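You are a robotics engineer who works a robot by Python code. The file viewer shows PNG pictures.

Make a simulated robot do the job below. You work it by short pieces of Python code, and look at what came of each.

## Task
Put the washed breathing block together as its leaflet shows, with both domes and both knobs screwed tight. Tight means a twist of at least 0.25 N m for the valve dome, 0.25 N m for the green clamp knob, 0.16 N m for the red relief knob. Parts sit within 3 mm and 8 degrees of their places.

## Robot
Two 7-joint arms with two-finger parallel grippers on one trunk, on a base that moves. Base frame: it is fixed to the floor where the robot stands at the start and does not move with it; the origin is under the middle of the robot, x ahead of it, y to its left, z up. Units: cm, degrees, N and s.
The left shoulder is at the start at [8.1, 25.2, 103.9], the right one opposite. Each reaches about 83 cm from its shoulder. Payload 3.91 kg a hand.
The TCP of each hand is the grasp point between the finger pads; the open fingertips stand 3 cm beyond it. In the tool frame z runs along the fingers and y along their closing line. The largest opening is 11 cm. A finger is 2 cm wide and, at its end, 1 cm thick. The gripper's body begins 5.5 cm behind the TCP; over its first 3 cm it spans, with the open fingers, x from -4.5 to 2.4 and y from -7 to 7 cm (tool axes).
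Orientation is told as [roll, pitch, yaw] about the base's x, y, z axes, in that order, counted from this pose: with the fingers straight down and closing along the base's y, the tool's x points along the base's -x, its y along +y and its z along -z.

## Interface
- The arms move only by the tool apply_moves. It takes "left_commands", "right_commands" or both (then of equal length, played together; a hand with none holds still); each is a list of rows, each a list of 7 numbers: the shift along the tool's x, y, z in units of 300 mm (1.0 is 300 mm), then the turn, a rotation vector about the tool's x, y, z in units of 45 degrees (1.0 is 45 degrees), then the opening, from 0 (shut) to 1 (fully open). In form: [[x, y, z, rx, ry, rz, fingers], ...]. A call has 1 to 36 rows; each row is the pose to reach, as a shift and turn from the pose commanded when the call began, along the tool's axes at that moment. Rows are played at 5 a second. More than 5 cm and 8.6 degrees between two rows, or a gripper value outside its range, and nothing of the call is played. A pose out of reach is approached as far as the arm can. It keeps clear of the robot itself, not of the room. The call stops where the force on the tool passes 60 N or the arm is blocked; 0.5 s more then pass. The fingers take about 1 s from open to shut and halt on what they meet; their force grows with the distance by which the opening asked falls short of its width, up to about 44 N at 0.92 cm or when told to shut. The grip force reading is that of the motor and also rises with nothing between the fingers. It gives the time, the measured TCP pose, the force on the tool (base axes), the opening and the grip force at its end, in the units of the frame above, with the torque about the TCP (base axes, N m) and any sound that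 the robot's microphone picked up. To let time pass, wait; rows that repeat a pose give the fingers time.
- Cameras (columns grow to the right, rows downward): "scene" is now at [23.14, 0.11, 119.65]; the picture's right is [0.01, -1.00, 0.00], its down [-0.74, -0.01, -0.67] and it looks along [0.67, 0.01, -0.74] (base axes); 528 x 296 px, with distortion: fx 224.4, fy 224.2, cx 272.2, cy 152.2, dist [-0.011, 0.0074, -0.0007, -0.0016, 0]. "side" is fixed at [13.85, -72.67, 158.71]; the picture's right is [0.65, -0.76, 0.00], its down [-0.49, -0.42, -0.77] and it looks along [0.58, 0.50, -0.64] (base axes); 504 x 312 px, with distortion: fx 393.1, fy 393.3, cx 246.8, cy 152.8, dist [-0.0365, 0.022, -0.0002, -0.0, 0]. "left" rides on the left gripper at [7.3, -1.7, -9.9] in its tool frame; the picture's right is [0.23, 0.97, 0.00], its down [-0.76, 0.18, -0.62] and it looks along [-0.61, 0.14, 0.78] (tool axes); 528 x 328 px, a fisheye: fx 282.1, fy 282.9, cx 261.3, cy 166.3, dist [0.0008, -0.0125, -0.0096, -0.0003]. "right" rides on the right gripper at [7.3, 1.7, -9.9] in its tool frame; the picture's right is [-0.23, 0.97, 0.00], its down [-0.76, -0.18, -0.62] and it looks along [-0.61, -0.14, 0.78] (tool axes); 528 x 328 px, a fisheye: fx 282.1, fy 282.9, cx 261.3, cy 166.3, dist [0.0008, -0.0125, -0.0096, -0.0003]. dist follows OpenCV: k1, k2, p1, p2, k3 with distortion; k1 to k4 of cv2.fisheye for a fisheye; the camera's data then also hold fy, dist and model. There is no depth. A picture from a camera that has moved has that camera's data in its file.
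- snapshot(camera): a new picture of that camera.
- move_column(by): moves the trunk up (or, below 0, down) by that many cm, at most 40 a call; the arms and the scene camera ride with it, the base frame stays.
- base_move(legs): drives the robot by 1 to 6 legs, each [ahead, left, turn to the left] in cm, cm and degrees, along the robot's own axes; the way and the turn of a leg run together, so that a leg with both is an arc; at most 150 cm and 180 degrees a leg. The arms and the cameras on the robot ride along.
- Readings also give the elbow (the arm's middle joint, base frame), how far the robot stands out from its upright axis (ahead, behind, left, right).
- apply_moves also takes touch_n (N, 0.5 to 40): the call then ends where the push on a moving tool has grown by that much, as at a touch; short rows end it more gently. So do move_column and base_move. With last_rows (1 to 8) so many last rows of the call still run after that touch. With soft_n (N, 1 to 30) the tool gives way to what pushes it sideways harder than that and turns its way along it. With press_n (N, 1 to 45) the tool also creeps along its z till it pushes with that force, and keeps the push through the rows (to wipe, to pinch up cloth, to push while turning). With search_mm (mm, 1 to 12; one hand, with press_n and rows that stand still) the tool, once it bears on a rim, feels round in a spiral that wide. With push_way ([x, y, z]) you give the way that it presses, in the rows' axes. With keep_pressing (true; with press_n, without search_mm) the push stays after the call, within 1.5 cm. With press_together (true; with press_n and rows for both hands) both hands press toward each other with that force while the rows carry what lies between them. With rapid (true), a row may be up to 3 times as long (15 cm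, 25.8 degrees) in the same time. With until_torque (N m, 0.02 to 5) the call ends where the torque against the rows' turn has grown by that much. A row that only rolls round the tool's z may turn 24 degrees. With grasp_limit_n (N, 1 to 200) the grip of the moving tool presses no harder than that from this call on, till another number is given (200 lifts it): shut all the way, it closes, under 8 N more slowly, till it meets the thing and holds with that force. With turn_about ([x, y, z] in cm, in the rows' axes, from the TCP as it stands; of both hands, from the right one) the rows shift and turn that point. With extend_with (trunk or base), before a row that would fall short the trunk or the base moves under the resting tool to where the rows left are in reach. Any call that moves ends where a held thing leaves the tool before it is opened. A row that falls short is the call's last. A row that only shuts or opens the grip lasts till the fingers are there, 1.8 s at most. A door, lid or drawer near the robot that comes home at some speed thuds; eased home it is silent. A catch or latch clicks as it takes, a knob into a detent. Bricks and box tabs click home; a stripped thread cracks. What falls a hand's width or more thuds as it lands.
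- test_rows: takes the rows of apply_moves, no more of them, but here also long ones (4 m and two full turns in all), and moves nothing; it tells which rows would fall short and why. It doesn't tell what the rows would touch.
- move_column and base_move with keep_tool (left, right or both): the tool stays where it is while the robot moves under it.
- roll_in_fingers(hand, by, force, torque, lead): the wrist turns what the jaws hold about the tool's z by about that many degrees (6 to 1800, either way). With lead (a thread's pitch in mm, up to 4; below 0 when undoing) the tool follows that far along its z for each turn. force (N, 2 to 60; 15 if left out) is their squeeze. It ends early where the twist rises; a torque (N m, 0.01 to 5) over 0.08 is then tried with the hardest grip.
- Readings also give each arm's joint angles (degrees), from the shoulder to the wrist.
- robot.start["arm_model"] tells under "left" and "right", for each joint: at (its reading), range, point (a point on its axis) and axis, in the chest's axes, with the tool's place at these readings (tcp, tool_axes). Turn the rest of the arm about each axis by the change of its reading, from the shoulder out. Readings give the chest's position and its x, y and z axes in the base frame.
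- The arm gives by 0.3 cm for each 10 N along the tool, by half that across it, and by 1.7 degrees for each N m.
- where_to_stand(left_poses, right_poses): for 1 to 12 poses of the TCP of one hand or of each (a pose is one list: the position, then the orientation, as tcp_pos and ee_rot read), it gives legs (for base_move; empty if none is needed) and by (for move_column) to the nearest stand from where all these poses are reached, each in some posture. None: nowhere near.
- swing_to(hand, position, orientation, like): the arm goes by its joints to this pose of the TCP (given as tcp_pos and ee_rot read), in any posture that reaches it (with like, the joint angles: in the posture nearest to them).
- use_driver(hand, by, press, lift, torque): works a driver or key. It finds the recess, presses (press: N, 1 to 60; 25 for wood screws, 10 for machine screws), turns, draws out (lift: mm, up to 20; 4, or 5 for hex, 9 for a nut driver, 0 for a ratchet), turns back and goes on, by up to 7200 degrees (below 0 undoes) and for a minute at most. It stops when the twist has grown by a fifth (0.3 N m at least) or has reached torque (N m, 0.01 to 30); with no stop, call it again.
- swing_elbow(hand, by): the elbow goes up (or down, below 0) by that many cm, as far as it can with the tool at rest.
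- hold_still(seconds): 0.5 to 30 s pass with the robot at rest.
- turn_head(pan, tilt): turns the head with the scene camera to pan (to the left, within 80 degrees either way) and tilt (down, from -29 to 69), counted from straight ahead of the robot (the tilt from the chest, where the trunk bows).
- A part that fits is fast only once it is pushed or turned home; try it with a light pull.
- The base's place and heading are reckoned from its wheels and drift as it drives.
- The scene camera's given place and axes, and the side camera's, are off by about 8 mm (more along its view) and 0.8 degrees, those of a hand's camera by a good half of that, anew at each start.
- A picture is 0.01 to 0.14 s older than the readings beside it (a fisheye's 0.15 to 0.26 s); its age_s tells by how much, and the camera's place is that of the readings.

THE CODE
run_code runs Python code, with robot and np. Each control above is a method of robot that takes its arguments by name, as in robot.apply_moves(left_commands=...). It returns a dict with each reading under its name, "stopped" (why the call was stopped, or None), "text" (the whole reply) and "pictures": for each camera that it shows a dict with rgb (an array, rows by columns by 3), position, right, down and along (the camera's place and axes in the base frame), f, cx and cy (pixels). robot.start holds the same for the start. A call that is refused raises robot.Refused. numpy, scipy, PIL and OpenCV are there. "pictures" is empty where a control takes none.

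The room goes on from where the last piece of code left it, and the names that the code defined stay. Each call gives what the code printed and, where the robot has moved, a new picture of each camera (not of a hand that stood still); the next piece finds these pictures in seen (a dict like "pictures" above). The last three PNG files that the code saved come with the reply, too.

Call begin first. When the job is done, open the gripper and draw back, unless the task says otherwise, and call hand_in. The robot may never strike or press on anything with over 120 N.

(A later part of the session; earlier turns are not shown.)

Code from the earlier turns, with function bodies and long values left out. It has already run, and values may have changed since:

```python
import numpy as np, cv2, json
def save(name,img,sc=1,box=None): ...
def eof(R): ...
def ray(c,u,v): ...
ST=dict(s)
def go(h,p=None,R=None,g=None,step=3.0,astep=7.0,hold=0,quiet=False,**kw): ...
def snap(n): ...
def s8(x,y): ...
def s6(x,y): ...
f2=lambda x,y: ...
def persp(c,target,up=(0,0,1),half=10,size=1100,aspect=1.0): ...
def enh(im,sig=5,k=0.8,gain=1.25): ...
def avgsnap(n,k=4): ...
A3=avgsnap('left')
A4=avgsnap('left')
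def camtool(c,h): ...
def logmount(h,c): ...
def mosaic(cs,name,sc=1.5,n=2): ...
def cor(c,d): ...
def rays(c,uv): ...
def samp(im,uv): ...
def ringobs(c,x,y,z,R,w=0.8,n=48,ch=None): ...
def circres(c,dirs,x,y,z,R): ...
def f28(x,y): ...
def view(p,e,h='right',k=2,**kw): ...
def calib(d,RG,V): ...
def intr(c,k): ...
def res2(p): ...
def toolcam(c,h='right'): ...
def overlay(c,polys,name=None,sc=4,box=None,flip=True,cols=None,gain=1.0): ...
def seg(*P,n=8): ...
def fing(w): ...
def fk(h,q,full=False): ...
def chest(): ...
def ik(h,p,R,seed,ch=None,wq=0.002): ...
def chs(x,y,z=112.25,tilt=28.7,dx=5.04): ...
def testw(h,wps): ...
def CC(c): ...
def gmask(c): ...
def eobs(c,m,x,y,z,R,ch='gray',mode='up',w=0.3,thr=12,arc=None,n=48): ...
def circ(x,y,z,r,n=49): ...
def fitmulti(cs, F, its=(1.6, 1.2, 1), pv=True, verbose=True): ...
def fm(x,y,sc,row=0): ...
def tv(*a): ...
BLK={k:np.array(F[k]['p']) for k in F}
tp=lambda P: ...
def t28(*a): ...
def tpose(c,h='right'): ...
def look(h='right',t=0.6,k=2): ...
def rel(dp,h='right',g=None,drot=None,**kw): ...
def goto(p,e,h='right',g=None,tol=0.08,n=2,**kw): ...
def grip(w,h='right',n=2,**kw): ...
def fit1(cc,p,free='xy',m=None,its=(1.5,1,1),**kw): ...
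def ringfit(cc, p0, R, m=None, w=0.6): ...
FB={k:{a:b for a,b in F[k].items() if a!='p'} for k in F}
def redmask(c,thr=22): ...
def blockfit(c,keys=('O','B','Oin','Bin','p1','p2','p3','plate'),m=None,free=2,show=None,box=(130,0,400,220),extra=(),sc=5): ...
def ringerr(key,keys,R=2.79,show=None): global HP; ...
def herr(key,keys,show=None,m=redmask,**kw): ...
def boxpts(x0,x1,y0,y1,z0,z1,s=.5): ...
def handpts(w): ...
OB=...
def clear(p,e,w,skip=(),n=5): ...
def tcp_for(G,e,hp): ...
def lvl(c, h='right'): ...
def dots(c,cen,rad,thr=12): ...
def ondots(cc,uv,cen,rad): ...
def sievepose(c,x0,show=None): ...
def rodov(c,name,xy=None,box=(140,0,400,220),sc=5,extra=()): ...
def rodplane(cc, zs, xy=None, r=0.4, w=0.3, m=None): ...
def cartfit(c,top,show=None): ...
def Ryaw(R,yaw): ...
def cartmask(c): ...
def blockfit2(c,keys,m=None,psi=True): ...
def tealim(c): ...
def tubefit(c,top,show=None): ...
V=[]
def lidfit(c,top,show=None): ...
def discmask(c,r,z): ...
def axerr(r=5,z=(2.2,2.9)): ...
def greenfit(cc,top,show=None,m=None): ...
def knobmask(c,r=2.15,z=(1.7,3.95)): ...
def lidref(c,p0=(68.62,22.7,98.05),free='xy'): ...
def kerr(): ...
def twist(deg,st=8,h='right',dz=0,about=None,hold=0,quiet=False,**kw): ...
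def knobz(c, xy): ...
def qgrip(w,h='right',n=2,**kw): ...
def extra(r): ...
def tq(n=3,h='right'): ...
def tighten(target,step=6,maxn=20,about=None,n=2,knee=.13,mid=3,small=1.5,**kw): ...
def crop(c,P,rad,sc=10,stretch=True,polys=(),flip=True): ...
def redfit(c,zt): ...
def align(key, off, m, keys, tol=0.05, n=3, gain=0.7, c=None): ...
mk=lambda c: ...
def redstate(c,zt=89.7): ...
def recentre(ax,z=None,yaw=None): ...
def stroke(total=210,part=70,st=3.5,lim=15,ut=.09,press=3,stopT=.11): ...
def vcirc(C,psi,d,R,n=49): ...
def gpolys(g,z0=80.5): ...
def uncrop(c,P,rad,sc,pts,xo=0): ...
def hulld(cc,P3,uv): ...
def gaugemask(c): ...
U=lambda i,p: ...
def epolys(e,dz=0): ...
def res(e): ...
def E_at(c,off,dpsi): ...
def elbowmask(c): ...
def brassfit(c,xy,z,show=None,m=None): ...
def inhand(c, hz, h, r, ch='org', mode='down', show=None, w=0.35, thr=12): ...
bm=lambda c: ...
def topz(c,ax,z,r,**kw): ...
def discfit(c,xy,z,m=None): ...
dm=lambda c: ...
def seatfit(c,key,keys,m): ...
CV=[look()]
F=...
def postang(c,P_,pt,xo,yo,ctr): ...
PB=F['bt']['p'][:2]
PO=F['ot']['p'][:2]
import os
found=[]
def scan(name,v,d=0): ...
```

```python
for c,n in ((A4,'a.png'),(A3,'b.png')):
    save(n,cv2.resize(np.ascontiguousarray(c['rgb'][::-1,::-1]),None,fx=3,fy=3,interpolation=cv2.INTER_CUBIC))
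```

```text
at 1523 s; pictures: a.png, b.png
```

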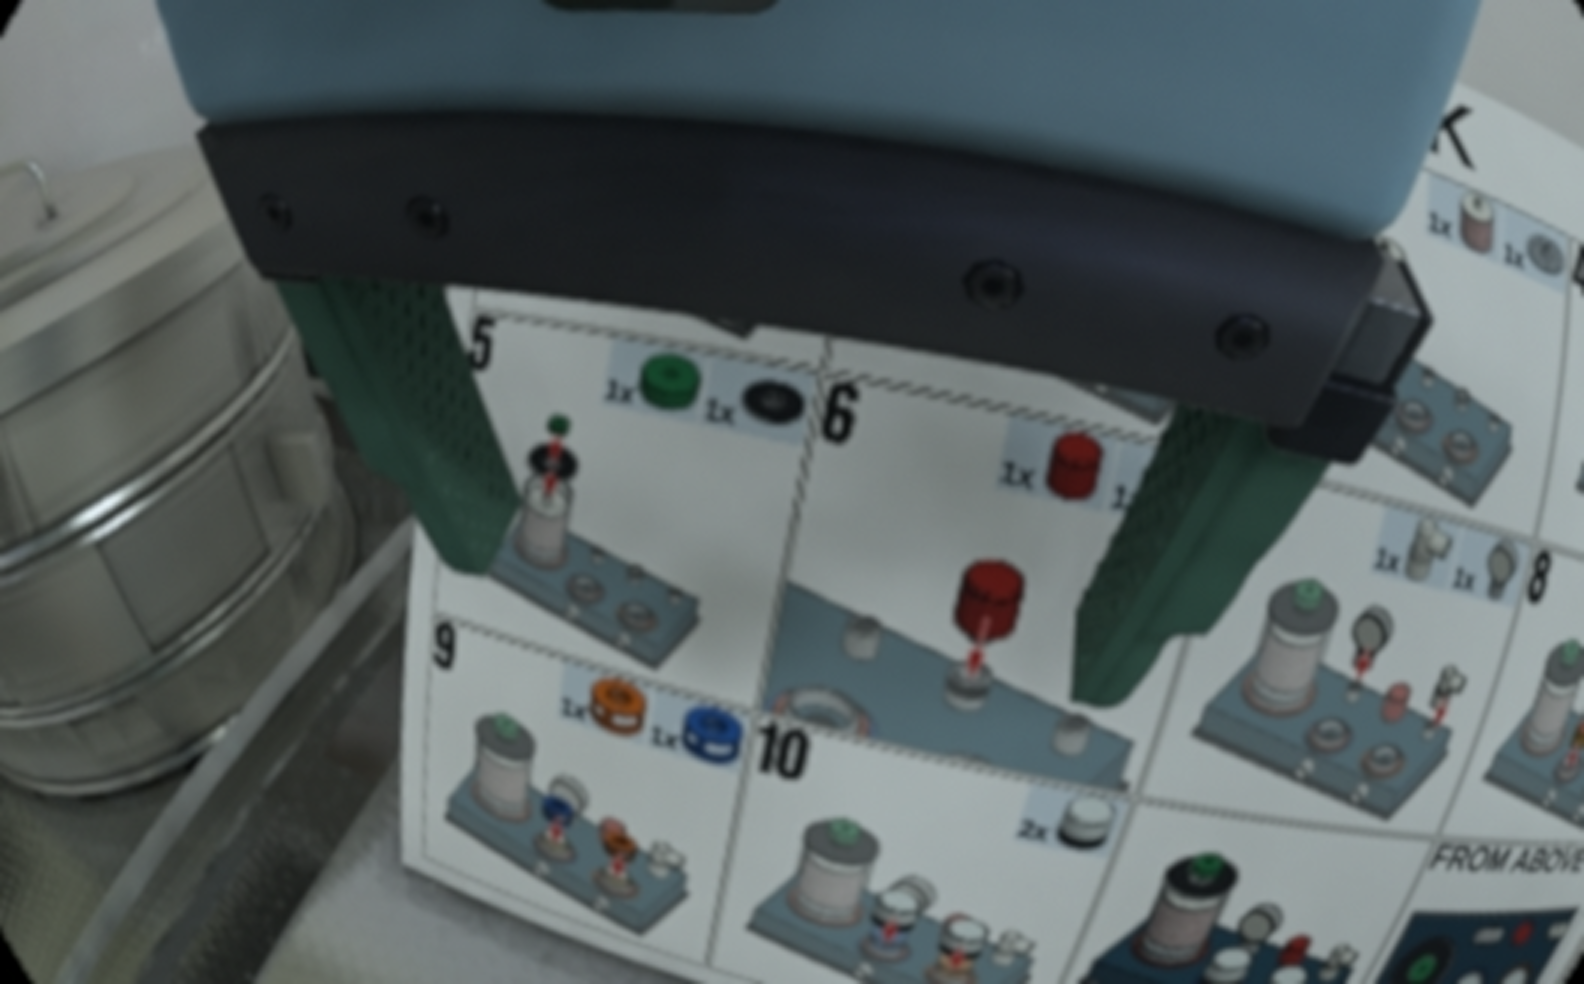

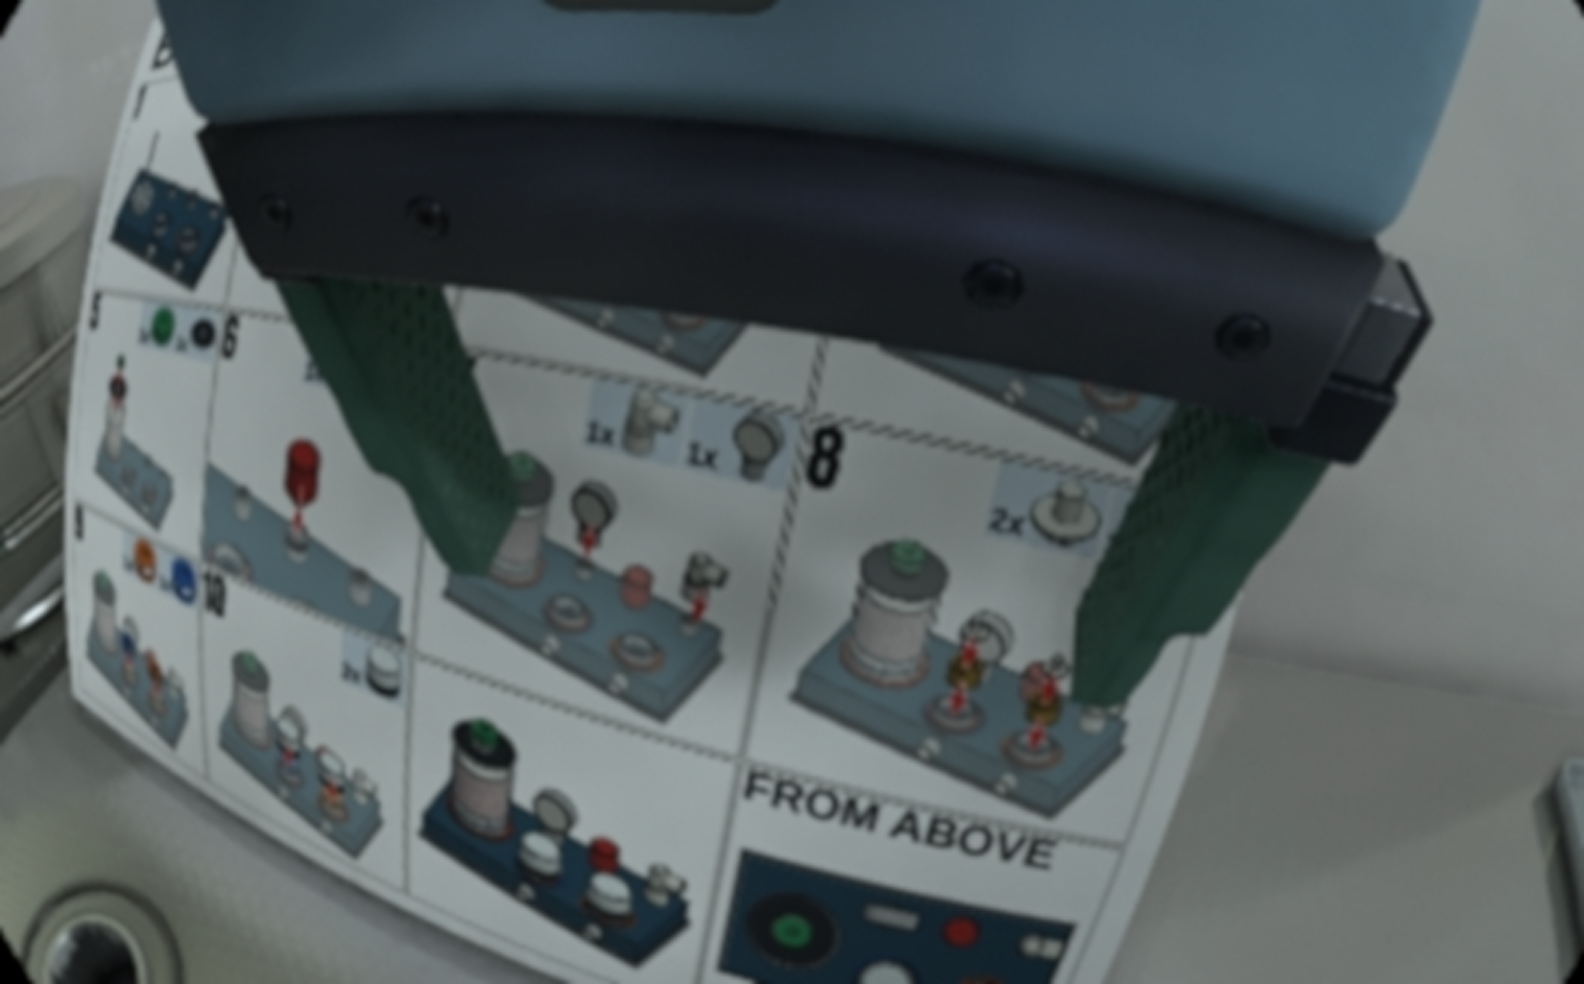

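```python
e=(0,0,62);print(clear(np.array([*PB,83.87]),e,5.7,skip=('blue',),n=3))
def cagefit(c,xy,z,ch,m=None):
    cc=CC(c);m=gmask(c) if m is None else m
    q=fit1(cc,[*xy,z,2.315],'xy',m=m,ch=ch,mode='down',w=.3,arc=(85,180));h=fit1(cc,[*xy,z-.03,1.06],'xy',m=m,ch=ch,mode='up',w=.25,arc=(0,70));print('cage',q,h);return .5*(q[0]+h[0])[:2]
go('right',np.array([*PB,90.]),(0,0,-10),quiet=True)
c1=goto(np.array([*PB,87.5]),e,g=5.7/11);P0=cagefit(c1,PB,82.85,'blue');P0=.5*(P0+PB)
c2=goto(np.array([*P0,83.87]),e,step=.6,touch_n=3);P1=cagefit(c2,P0,82.85,'blue')
save('a.png',crop(c2,(*P0,82),90,sc=4,stretch=False,polys=[circ(*P1,82.85,2.315),circ(*P1,82.85,1.06),circ(*P1,80.5,2.26)]))
```

```text
[(1.02, 'f-', 'orange'), (2.69, 'f-', 'dome2'), (4.19, 'carr', 'dome2')]
at [ 64.94 -31.37  87.64] [-0.01 -0.01 61.74] F [1. 0. 0.] w 5.75 q [104.0, 79.4, -94.8, 128.8, 78.2, -78.9, -11.0]
cage (array([ 64.75, -31.38,  82.85,   2.31]), 25, 0.08) (array([ 64.75, -31.38,  82.82,   1.06]), 19, 0.18)
at [ 64.84 -31.27  83.92] [-0.02  0.07 61.68] F [ 0.3 -0.1 -0.6] w 5.75 q [99.4, 77.5, -96.7, 126.7, 73.5, -74.5, -10.0]
cage (array([ 64.62, -31.55,  82.85,   2.31]), 25, 0.24) (array([ 64.63, -31.54,  82.82,   1.06]), 19, 0.21)
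at 1536 s; pictures: scene, right, side, a.png
```

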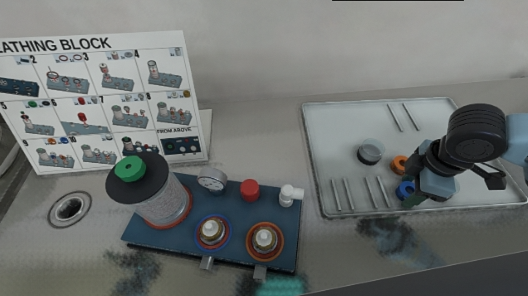

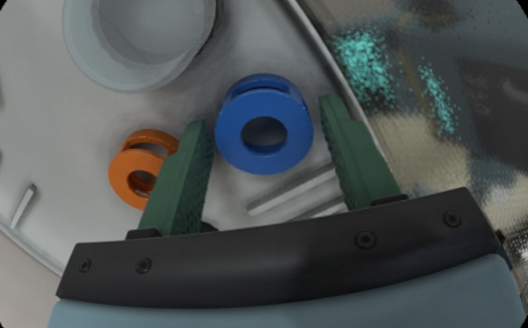

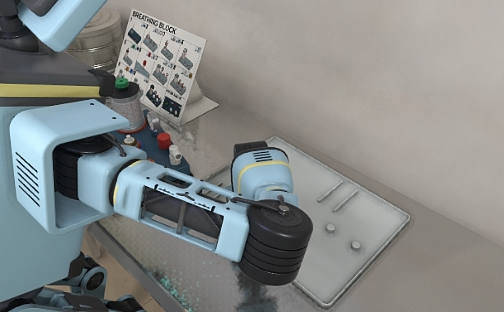

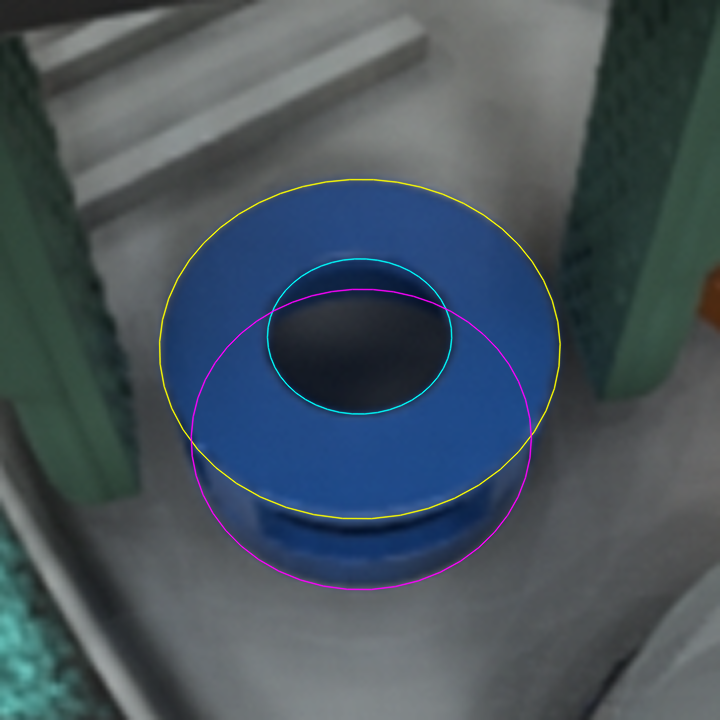

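```python
rel((-.14,-.2,0),quiet=True);c2=look();P1=cagefit(c2,P0,82.85,'blue');print(c2['tcp'],(np.r_[P1,82.85]-c2['tcp'])@c2['R'])
assert np.linalg.norm(P1-c2['tcp'][:2])<.22
qgrip(5.1);grip(0,grasp_limit_n=10);c0=look();print(c0['tcp'],eof(c0['R']),c0['F'],c0['w']);zg=c0['tcp'][2]
c=goto(np.array([*c0['tcp'][:2],92]),eof(c0['R']),step=1.2);OB.pop('blue')
a,b=inhand(c,zg-82.85,2.3,2.3,ch='blue',show='a.png')
t=c['tcp'];print(fit1(CC(c),[*t[:2],t[2]-(zg-82.85),2.315],'xyz',m=gmask(c),ch='blue',mode='down',w=.3,arc=(60,180)))
```

```text
cage (array([ 64.68, -31.36,  82.85,   2.31]), 25, 0.11) (array([ 64.69, -31.38,  82.82,   1.06]), 19, 0.23)
[ 64.7  -31.42  84.  ] [-0.04  0.04  1.15]
right pos [64.72, -31.56, 84.02] rot [0.0, 0.1, 61.7] F [-0.2, 0.5, -0.2] T [-0.02, -0.01, 0.0] w 4.55 gf 9.8 q [99.3, 78.1, -96.6, 126.8, 73.5, -74.3, -10.4]
t 1539.2 stopped None ["right joints allow a turn about the tool's z of: [180.0, -160.0]"]
[ 64.71 -31.41  84.  ] [ 0.02  0.06 61.74] [-0.2 -0.6  0.2] 4.55
at [ 64.66 -31.51  92.04] [ 0.01  0.06 61.76] F [-0.5  0.2  0.4] w 4.55 q [106.0, 81.2, -88.4, 131.0, 83.9, -85.2, -11.6]
top [-0.05  0.02  1.15] (17, 0.09) bot [-0.07  0.01  3.45] (18, 0.08)
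(array([ 64.72, -31.38,  90.77,   2.31]), 17, 0.08)
at 1545 s; pictures: scene, right, side, a.png
```

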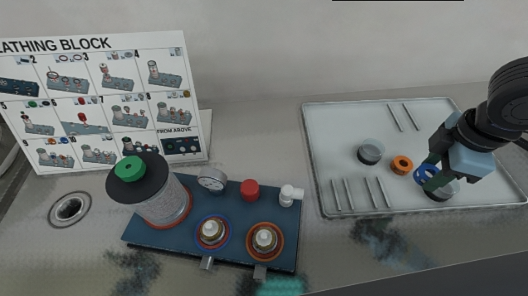

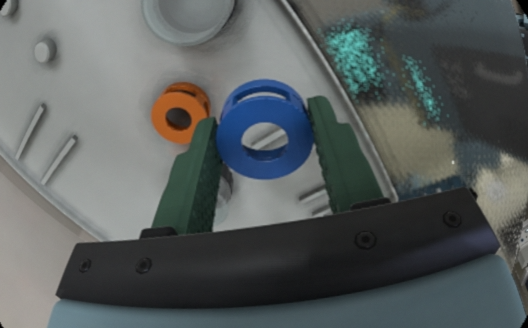

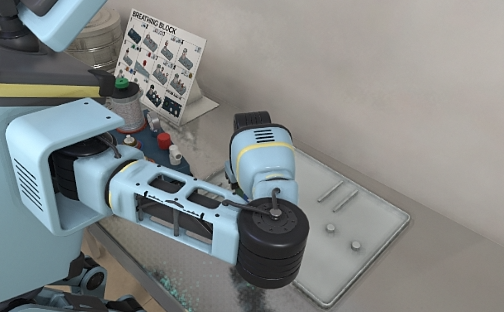

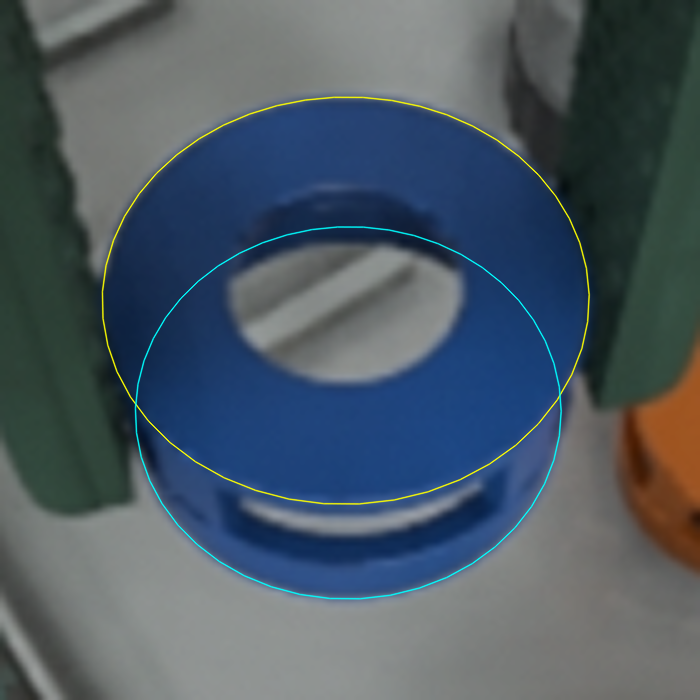

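```python
go('right',np.array([64,-18,99.]),(0,0,45),quiet=True)
go('right',np.array([58.5,3,99.]),(0,0,34),quiet=True)
print(clear(np.array([61.75,13.15,89.5]),(0,0,34),5.8,skip=('B','rod','plate'),n=3))
c=goto(np.array([61.78,13.12,95.]),(0,0,34),step=2,touch_n=5)
cm=lambda c:discmask(c,2.5,(1.0,3.65))
x=blockfit(c,keys=('B','O'),m=cm(c))
c=goto(np.array([*(BLK['Bs'][:2]+x[:2]-(c['R']@b)[:2]),93]),(0,0,34),step=1,touch_n=3)
c,err=align('Bs',b,cm,('B',),c=c,tol=.1)
r=rel((0,0,90.95-c['tcp'][2]),step=.25,touch_n=2.5)
c,err=align('Bs',b,cm,('B',),tol=.05)
x=blockfit(c,keys=('B',),m=cm(c),show='a.png',box=(170,0,400,200),sc=4,extra=[circ(*(c['tcp']+c['R']@b),2.3)])
```

```text
[(1.73, 'box', 'can'), (2.57, 'palm', 'ga0'), (3.04, 'palm', 'ga1')]
at [61.82 13.13 95.03] [ 0.14  0.12 33.59] F [0.1 0.8 0.2] w 4.55 q [114.6, -0.7, -91.6, 106.1, 89.0, -88.5, 73.4]
block shift [0.209, -0.128, 0.0] [('B', 29), ('O', 11)] 0.29
at [61.77 13.05 92.99] [ 0.2   0.08 34.19] F [-0.4  0.6 -0.2] w 4.55 q [112.8, -0.6, -93.6, 106.0, 86.7, -87.1, 72.8]
block shift [0.138, -0.108, 0.0] [('B', 27)] 0.12
  err [-0.104, 0.006] tcp [61.77 13.05 92.99]
block shift [0.2, -0.244, 0.0] [('B', 27)] 0.07
  err [-0.018, -0.018] tcp [61.75 12.94 92.93]
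right pos [61.88, 12.96, 90.89] rot [0.2, 0.1, 34.1] F [-0.2, -0.2, -0.4] T [-0.03, 0.02, 0.01] w 4.55 gf 10.2 q [110.9, -0.6, -95.5, 105.7, 84.4, -85.8, 72.7]
t 1561.0 stopped None ["right joints allow a turn about the tool's z of: [100.0, -240.0]"]
block shift [0.158, -0.128, 0.0] [('B', 24)] 0.07
  err [-0.083, 0.075] tcp [61.78 12.96 90.87]
block shift [0.246, -0.185, 0.0] [('B', 24)] 0.04
  err [-0.03, 0.003] tcp [61.81 12.98 90.87]
block shift [0.246, -0.185, 0.0] [('B', 24)] 0.04
at 1563 s; pictures: scene, right, side, a.png
```

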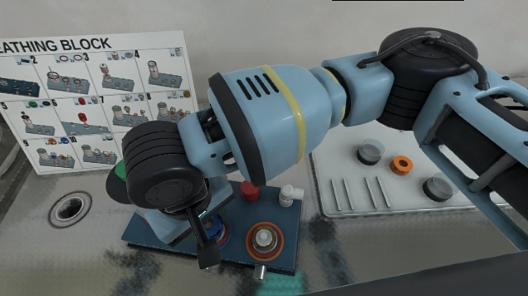

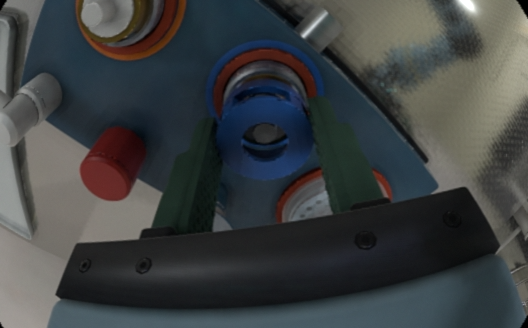

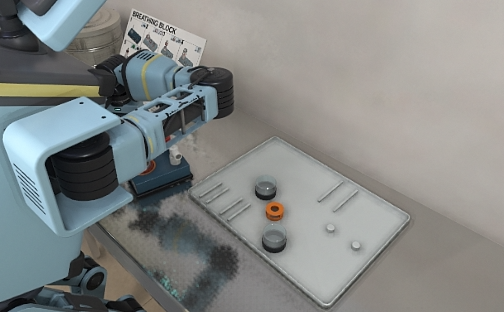

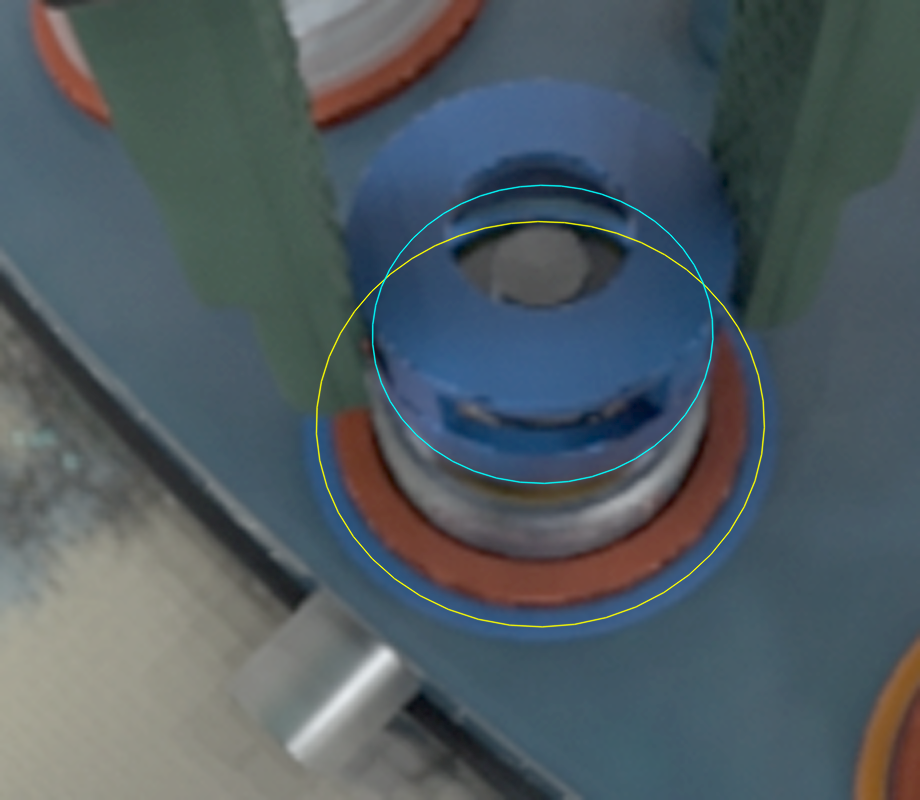

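```python
r=rel((0,0,-1.8),step=.06,touch_n=3)
c,err=align('Bs',b,cm,('B',),n=0);print(c['F'],c['T'])
x=blockfit(c,keys=('B',),m=cm(c),show='a.png',box=(170,0,400,200),sc=4,extra=[circ(*(c['tcp']+c['R']@b),2.3)])
```

```text
right pos [61.79, 13.17, 89.8] rot [0.0, -0.1, 34.2] F [0.2, -0.5, 0.2] T [-0.01, 0.01, 0.02] w 4.55 gf 9.9 q [109.8, -1.1, -96.6, 105.2, 83.0, -85.2, 72.9]
t 1567.8 stopped stopped in row 22 (right hand): the force on the tool changed by as much as was asked; the commanded pose now lies on the row's line, as far along as the tool got ["right joints allow a turn about the tool's z of: [100.0, -240.0]", "stopped in row 22 (right hand): the force on the tool changed by as much as was asked; the commanded pose now lies on the row's line, as far along as the tool got"]
block shift [0.225, -0.179, 0.0] [('B', 24)] 0.08
  err [0.033, -0.08] tcp [61.72 13.07 89.73]
[ 0.6  0.1 -0.6] [ 0.02  0.01 -0.02]
block shift [0.225, -0.179, 0.0] [('B', 24)] 0.08
at 1568 s; pictures: scene, right, side, a.png
```

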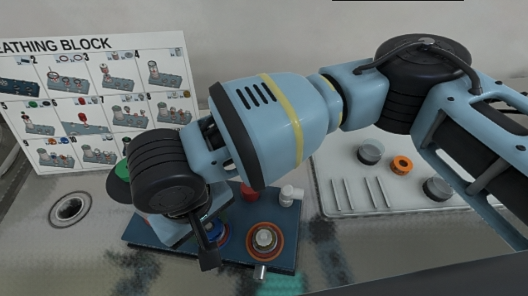

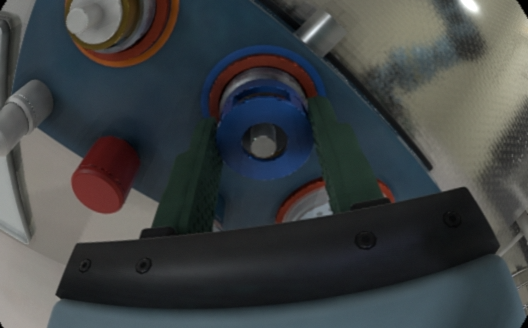

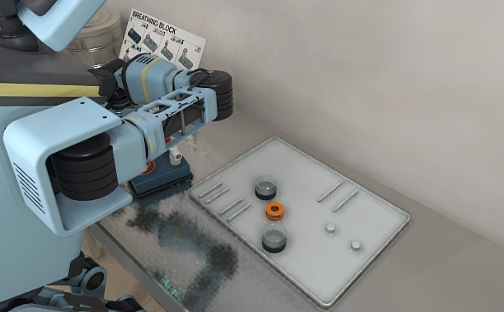

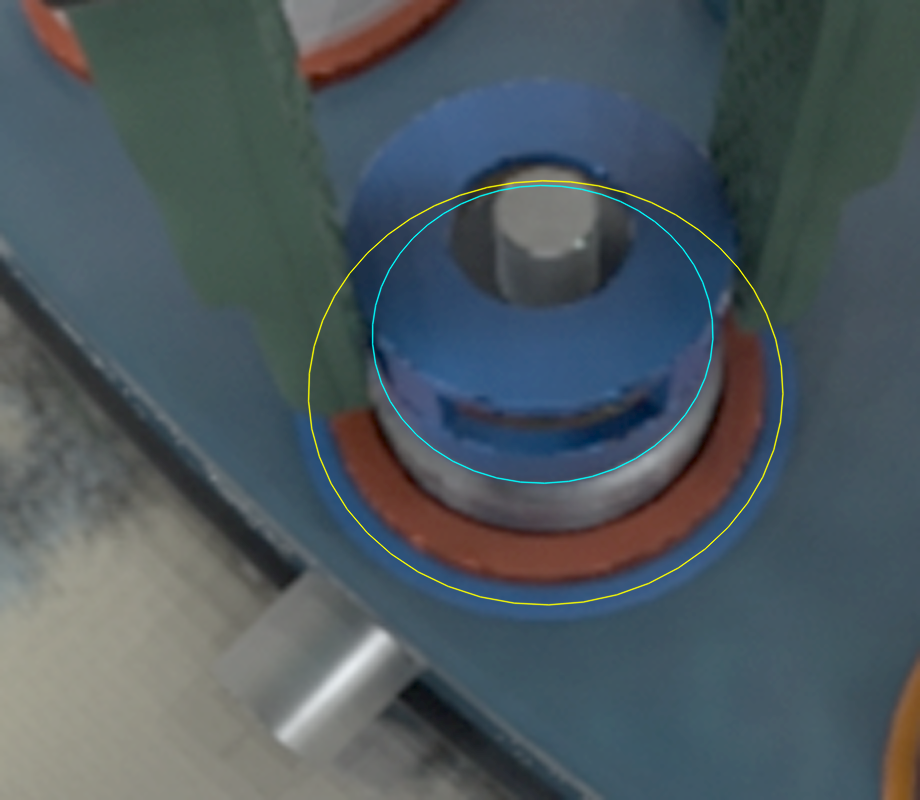

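```python
r=rel((0.01,-0.03,-.7),step=.05,touch_n=6);c=look();print(c['tcp'])
r=qgrip(5.8);c0=look();r=rel((0,0,3.5),step=1,quiet=True);c=look()
x=blockfit(c,keys=('B','O'),m=None);ax=BLK['Bs'][:2]+x[:2]
print(fit1(CC(c),[*ax,88.4,1.06],'xy',m=gmask(c),ch='blue',mode='up',w=.25,arc=(0,100)),ax)
P=topz(c,ax,88.4,1.06,ch='blue',mode='up',w=.25,arc=(0,100))
save('a.png',crop(c,(*ax,87),60,sc=6,stretch=True,polys=[circ(*ax,88.42,2.315),circ(*ax,88.82,.57),circ(*ax,86.08,2.28)]))
```

```text
right pos [61.75, 13.07, 89.78] rot [0.0, 0.0, 34.0] F [0.1, -0.3, -0.1] T [-0.01, 0.01, 0.02] w 4.55 gf 10.1 q [109.7, -1.0, -96.5, 105.1, 83.0, -85.3, 72.7]
t 1570.3 stopped stopped in row 7 (right hand): the force on the tool changed by as much as was asked; the commanded pose now lies on the row's line, as far along as the tool got ["right joints allow a turn about the tool's z of: [100.0, -240.0]", "stopped in row 7 (right hand): the force on the tool changed by as much as was asked; the commanded pose now lies on the row's line, as far along as the tool got"]
[61.71 13.16 89.73]
block shift [0.14, -0.123, 0.0] [('B', 30), ('O', 12)] 0.36
(array([61.83, 13.19, 88.4 ,  1.06]), 27, 0.55) [61.71 13.1 ]
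axis [61.71 13.1 ] top at [61.69 13.13 88.7 ] 27 0.55
at 1574 s; pictures: scene, right, side, a.png
```

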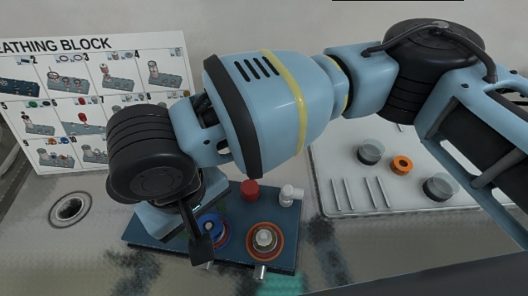

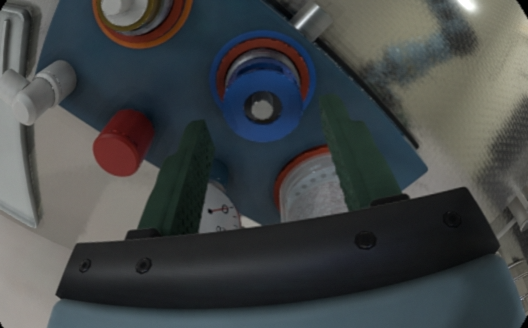

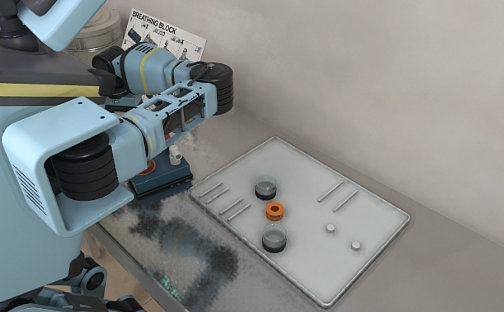

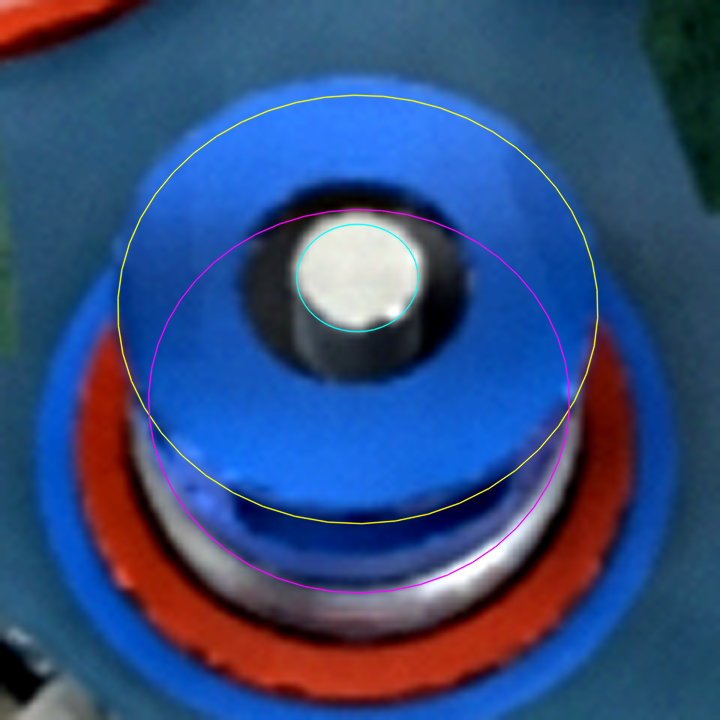

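```python
OB['B']=(61.75,13.15,2.45,88.85)
rel((-1.5,-3,3),quiet=True)
DV=[goto(np.array([58.5,3.3,95.]),(0,0,0)),goto(np.array([58.5,3.3,95.]),(0,0,90)),goto(np.array([58.5,3.3,96.]),(0,0,165))]
F={'O':dict(p=list(BLK['O']+[.2,0,0,0]),**FB['O']),'disc':dict(p=[58.5,3.4,87.4,1.52],ch='B',mode='down',w=.25,thr=6)}
cs=fitmulti(DV,F)
pp=F['disc']['p']
save('a.png',np.hstack([crop(c,(58.5,3.4,87),48,sc=5,stretch=True,polys=[circ(*pp),circ(*pp[:2],pp[2]+1.45,.57),circ(*F['O']['p'][:2],87.1,1.9)]) for c in DV]))
```

```text
at [58.56  3.37 95.08] [-0.19 -0.18 -0.14] F [ 1.3 -0.5  0.3] w 5.76 q [113.8, 14.7, -91.0, 127.4, 87.9, -90.0, 112.9]
at [58.45  3.2  94.96] [ 0.   -0.14 89.84] F [-0.1  0.8  0.1] w 5.76 q [114.5, 15.0, -92.2, 127.8, 88.0, -88.3, 23.0]
at [58.46  3.39 96.09] [ -0.38  -0.28 165.  ] F [ 0.2  0.3 -0.7] w 5.76 q [115.5, 14.8, -90.9, 127.5, 89.6, -88.7, -52.2]
O [58.5   3.32 84.61  3.45] [(0, 42, 0.4), (1, 40, 0.3), (2, 30, 0.3)]
disc [58.47  3.44 87.33  1.53] [(0, 48, 0.3), (1, 48, 0.2), (2, 48, 0.3)]
at 1588 s; pictures: scene, right, side, a.png
```

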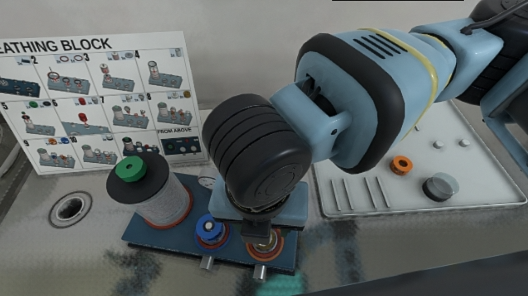

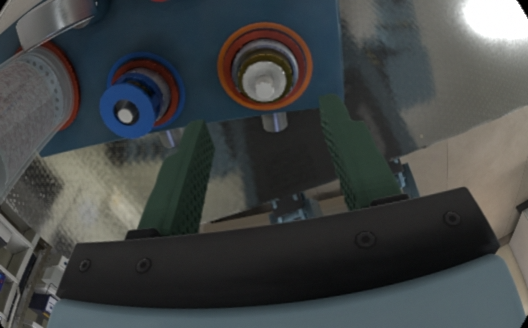

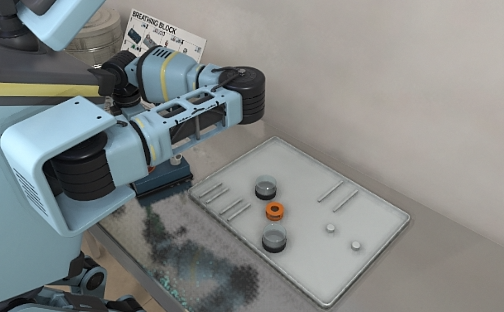

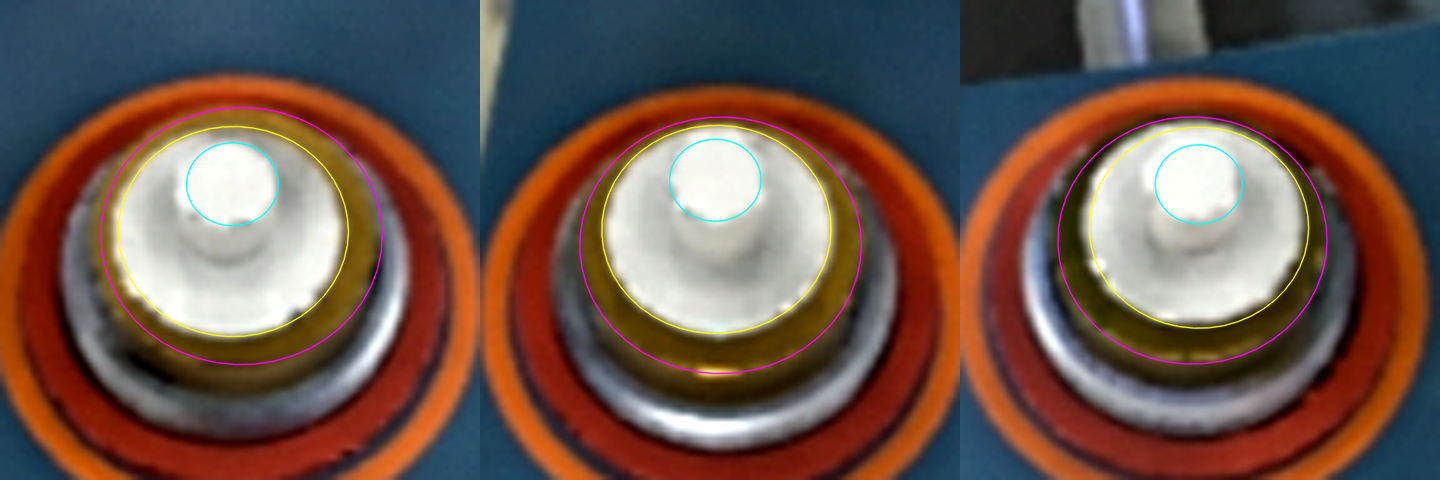

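```python
e=(0,0,102.7);print(clear(np.array([*PO,83.9]),e,5.8,skip=('orange',),n=3))
rel((0,-2,3),quiet=True)
go('right',np.array([67,-22,98.]),(0,0,110),quiet=True)
c1=goto(np.array([*PO,87.5]),e,g=5.8/11);P0=cagefit(c1,PO,82.85,'org');P0=.5*(P0+PO)
c2=goto(np.array([*P0,83.95]),e,step=.6,touch_n=3);P1=cagefit(c2,P0,82.85,'org')
d=P1-c2['tcp'][:2];print(d)
if np.linalg.norm(d)>.08: rel((*(.65*d),0),quiet=True);c2=look();P1=cagefit(c2,P0,82.85,'org');print(c2['tcp'])
assert np.linalg.norm(P1-c2['tcp'][:2])<.2
qgrip(5.1);grip(0,grasp_limit_n=10);c0=look();print(c0['tcp'],eof(c0['R']),c0['F'],c0['w']);zg=c0['tcp'][2]
c=goto(np.array([*c0['tcp'][:2],92]),eof(c0['R']),step=1.2);OB.pop('orange')
a,b=inhand(c,zg-82.85,2.3,2.3,ch='org',show='a.png')
```

```text
[(1.52, 'f-', 'dome1'), (1.62, 'f+', 'dome2'), (3.63, 'carr', 'dome1')]
at [ 71.73 -33.48  87.53] [ -0.01  -0.09 102.58] F [-0.2  0.6 -0.9] w 5.76 q [107.4, 72.5, -95.5, 113.7, 82.4, -78.8, -60.4]
cage (array([ 71.77, -33.58,  82.85,   2.31]), 25, 0.22) (array([ 71.75, -33.58,  82.82,   1.06]), 19, 0.17)
at [ 71.83 -33.43  83.95] [  0.04  -0.07 102.58] F [ 0.2 -0.6  0.8] w 5.76 q [103.3, 71.0, -96.8, 111.4, 79.4, -74.4, -60.3]
cage (array([ 71.77, -33.54,  82.85,   2.31]), 22, 0.23) (array([ 71.75, -33.52,  82.82,   1.06]), 19, 0.2)
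[-0.07 -0.1 ]
cage (array([ 71.8 , -33.54,  82.85,   2.31]), 21, 0.16) (array([ 71.78, -33.53,  82.82,   1.06]), 19, 0.21)
[ 71.75 -33.53  83.85]
right pos [71.83, -33.47, 83.87] rot [-0.1, 0.4, 102.9] F [1.1, 0.2, 0.0] T [-0.02, -0.04, 0.02] w 4.56 gf 12.1 q [103.1, 71.2, -96.8, 111.8, 78.7, -74.3, -60.3]
t 1603.6 stopped None ["right joints allow a turn about the tool's z of: [230.0, -110.0]"]
[ 71.83 -33.51  83.91] [ -0.15   0.32 102.87] [-0.3 -0.7  0.2] 4.56
at [ 71.94 -33.53  91.86] [ -0.11   0.27 102.9 ] F [ 0.2 -0.1 -0.1] w 4.56 q [110.1, 73.4, -92.0, 114.9, 85.5, -84.4, -60.9]
top [-0.04  0.02  1.06] (17, 0.08) bot [-0.07  0.02  3.36] (18, 0.06)
at 1609 s; pictures: scene, right, side, a.png
```

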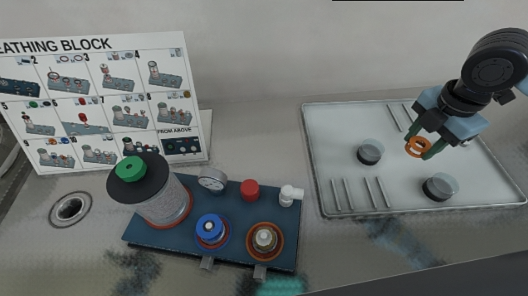

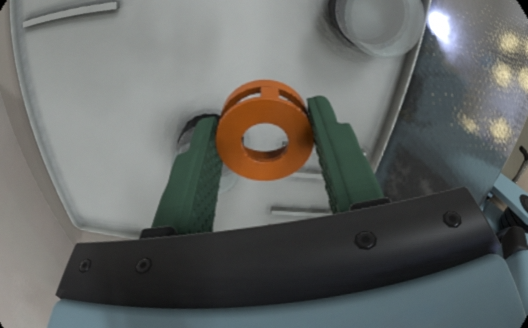

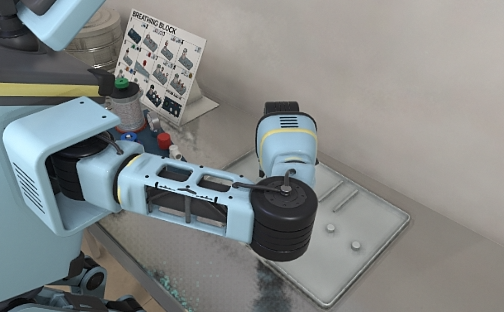

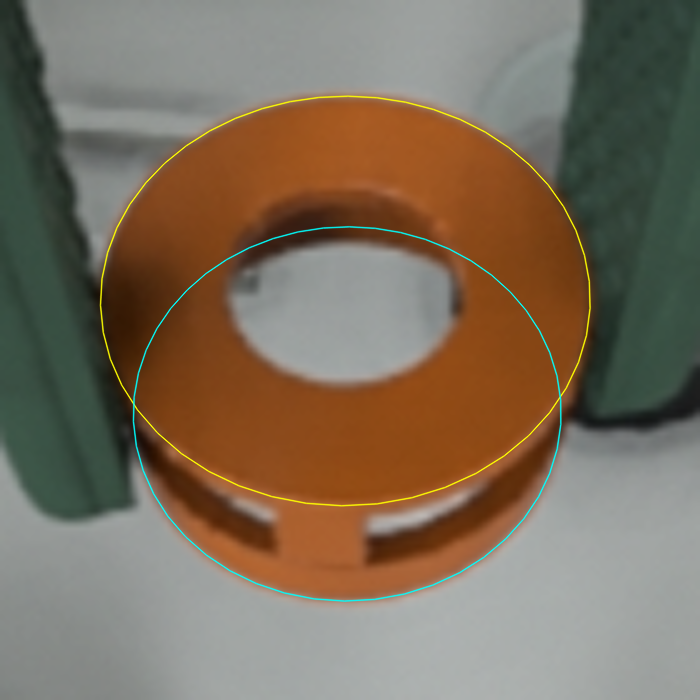

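```python
go('right',np.array([66,-18,99.]),(0,0,95),quiet=True)
go('right',np.array([59,-2,99.]),(0,0,90),quiet=True)
c=goto(np.array([58.5,3.3,95.]),(0,0,90),step=2,touch_n=5)
x=blockfit(c,keys=('B','O'),m=cm(c))
c=goto(np.array([*(BLK['Os'][:2]+x[:2]-(c['R']@b)[:2]),93]),(0,0,90),step=1,touch_n=3)
c,err=align('Os',b,cm,('B','O'),c=c,tol=.1)
r=rel((0,0,90.9-c['tcp'][2]),step=.25,touch_n=2.5,quiet=True);assert not r['stopped']
c,err=align('Os',b,cm,('B','O'),tol=.05)
r=rel((0,0,-1.8),step=.06,touch_n=3)
c,err=align('Os',b,cm,('B','O'),n=0);print(c['F'],c['T'])
x=blockfit(c,keys=('B','O'),m=cm(c),show='a.png',box=(170,0,400,200),sc=4,extra=[circ(*(c['tcp']+c['R']@b),2.3)])
```

```text
at [58.51  3.24 94.86] [-0.38  0.14 89.94] F [ 0.2 -0.4 -0.4] w 4.56 q [115.8, 14.7, -93.4, 127.7, 88.2, -87.3, 23.3]
block shift [0.25, -0.054, 0.0] [('B', 7), ('O', 23)] 0.35
at [58.56  3.31 93.05] [-0.3   0.19 90.45] F [-0.5 -0.6 -0.2] w 4.56 q [113.9, 14.6, -95.6, 127.0, 85.3, -86.3, 22.4]
block shift [0.108, 0.009, 0.0] [('B', 11), ('O', 18)] 0.36
  err [-0.148, 0.019] tcp [58.56  3.31 93.05]
block shift [0.23, -0.001, 0.0] [('B', 10), ('O', 21)] 0.32
  err [-0.036, -0.006] tcp [58.57  3.33 93.03]
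block shift [0.254, -0.077, 0.0] [('B', 10), ('O', 17)] 0.14
  err [-0.045, 0.066] tcp [58.6   3.18 90.92]
block shift [0.264, -0.07, 0.0] [('B', 9), ('O', 18)] 0.15
  err [-0.056, -0.039] tcp [58.62  3.29 90.91]
block shift [0.266, -0.018, 0.0] [('B', 9), ('O', 16)] 0.24
  err [0.049, -0.045] tcp [58.52  3.36 90.95]
block shift [0.157, -0.005, 0.0] [('B', 10), ('O', 17)] 0.21
  err [0.048, -0.049] tcp [58.41  3.37 90.82]
right pos [58.51, 3.36, 89.57] rot [-0.4, 0.2, 90.4] F [-0.4, 0.8, 0.1] T [-0.01, 0.02, 0.04] w 4.56 gf 11.7 q [110.4, 14.3, -99.3, 126.2, 79.9, -84.6, 22.5]
t 1634.4 stopped stopped in row 25 (right hand): the force on the tool changed by as much as was asked; the commanded pose now lies on the row's line, as far along as the tool got ["right joints allow a turn about the tool's z of: [160.0, -190.0]", "stopped in row 25 (right hand): the force on the tool changed by as much as was asked; the commanded pose now lies on the row's line, as far along as the tool got"]
block shift [0.184, -0.001, 0.0] [('B', 13), ('O', 16)] 0.16
  err [0.035, 0.004] tcp [58.45  3.32 89.68]
[ 0.3  0.1 -0.1] [-0.02  0.03  0.02]
block shift [0.184, -0.001, 0.0] [('B', 13), ('O', 16)] 0.16
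at 1635 s; pictures: scene, right, side, a.png
```

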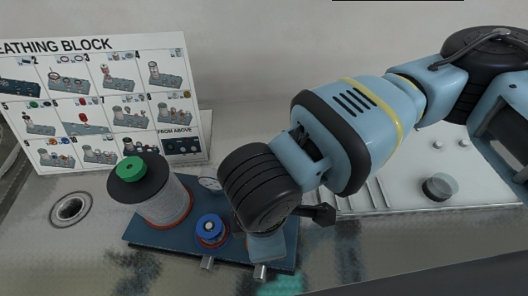

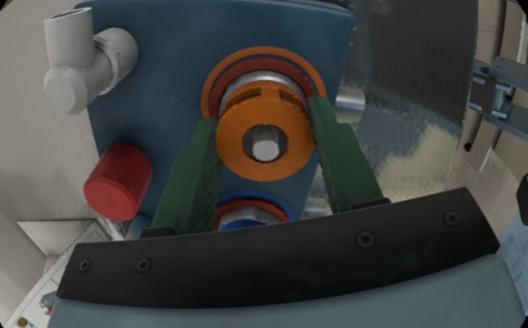

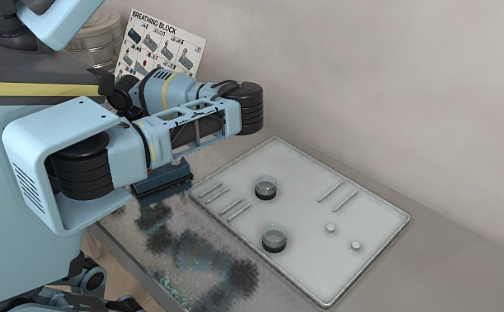

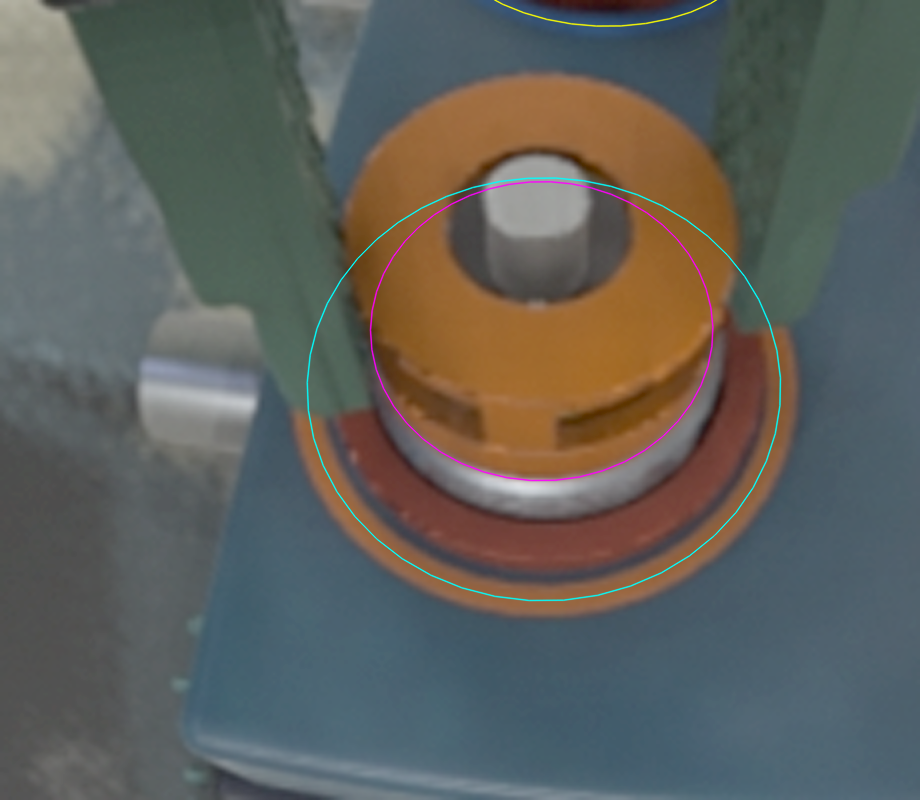

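```python
r=rel((0,0,-.5),step=.05,touch_n=6,quiet=True);print(ST['right_tcp_pos'],extra(r))
r=qgrip(5.8);r=rel((0,0,3.5),step=1,quiet=True);c=look()
x=blockfit(c,keys=('B','O'),m=None);ax=BLK['Os'][:2]+x[:2];P=topz(c,ax,88.55,1.06,ch='org',mode='up',w=.25,arc=(0,100))
save('a.png',crop(c,(*ax,87),60,sc=5,stretch=False,polys=[circ(*ax,88.57,2.315),circ(*ax,88.82,.57),circ(*ax,86.22,2.28)]))
rel((0,-2,5),quiet=True)
go('right',np.array([70,-18,98.]),(0,0,90),g=8/11,quiet=True)
D1=np.array([76.5,-26.76])
MV=[goto(np.array([*D1,91]),(0,0,100)),goto(np.array([*D1,91]),(0,0,10)),goto(np.array([77.3,-22.3,89.5]),(0,0,-90))]
save('b.png',np.hstack([crop(c,(*D1,82.5),62,sc=4,stretch=True) for c in MV]))
```

```text
[58.51, 3.37, 89.57] ["stopped in row 4 (right hand): the force on the tool changed by as much as was asked; the commanded pose now lies on the row's line, as far along as the tool got"]
block shift [0.124, -0.044, 0.0] [('B', 29), ('O', 23)] 0.37
axis [58.43  3.34] top at [58.39  3.34 88.51] 26 0.32
at [ 76.39 -26.54  91.01] [ 0.33 -0.01 99.89] F [-0.1 -0.3  0. ] w 7.96 q [109.1, 59.3, -92.0, 107.8, 85.0, -84.3, -50.9]
at [ 76.41 -26.73  90.91] [-0.01  0.16 10.12] F [ 0.2 -0.2  0.3] w 7.96 q [108.6, 59.4, -91.4, 107.5, 84.9, -84.6, 38.5]
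at [ 77.45 -22.26  89.66] [ -0.07  -0.39 -89.68] F [-0.2 -0.4  0.1] w 7.96 q [105.9, 52.5, -90.0, 106.2, 82.5, -85.0, 144.0]
at 1657 s; pictures: scene, right, side, a.png, b.png
```

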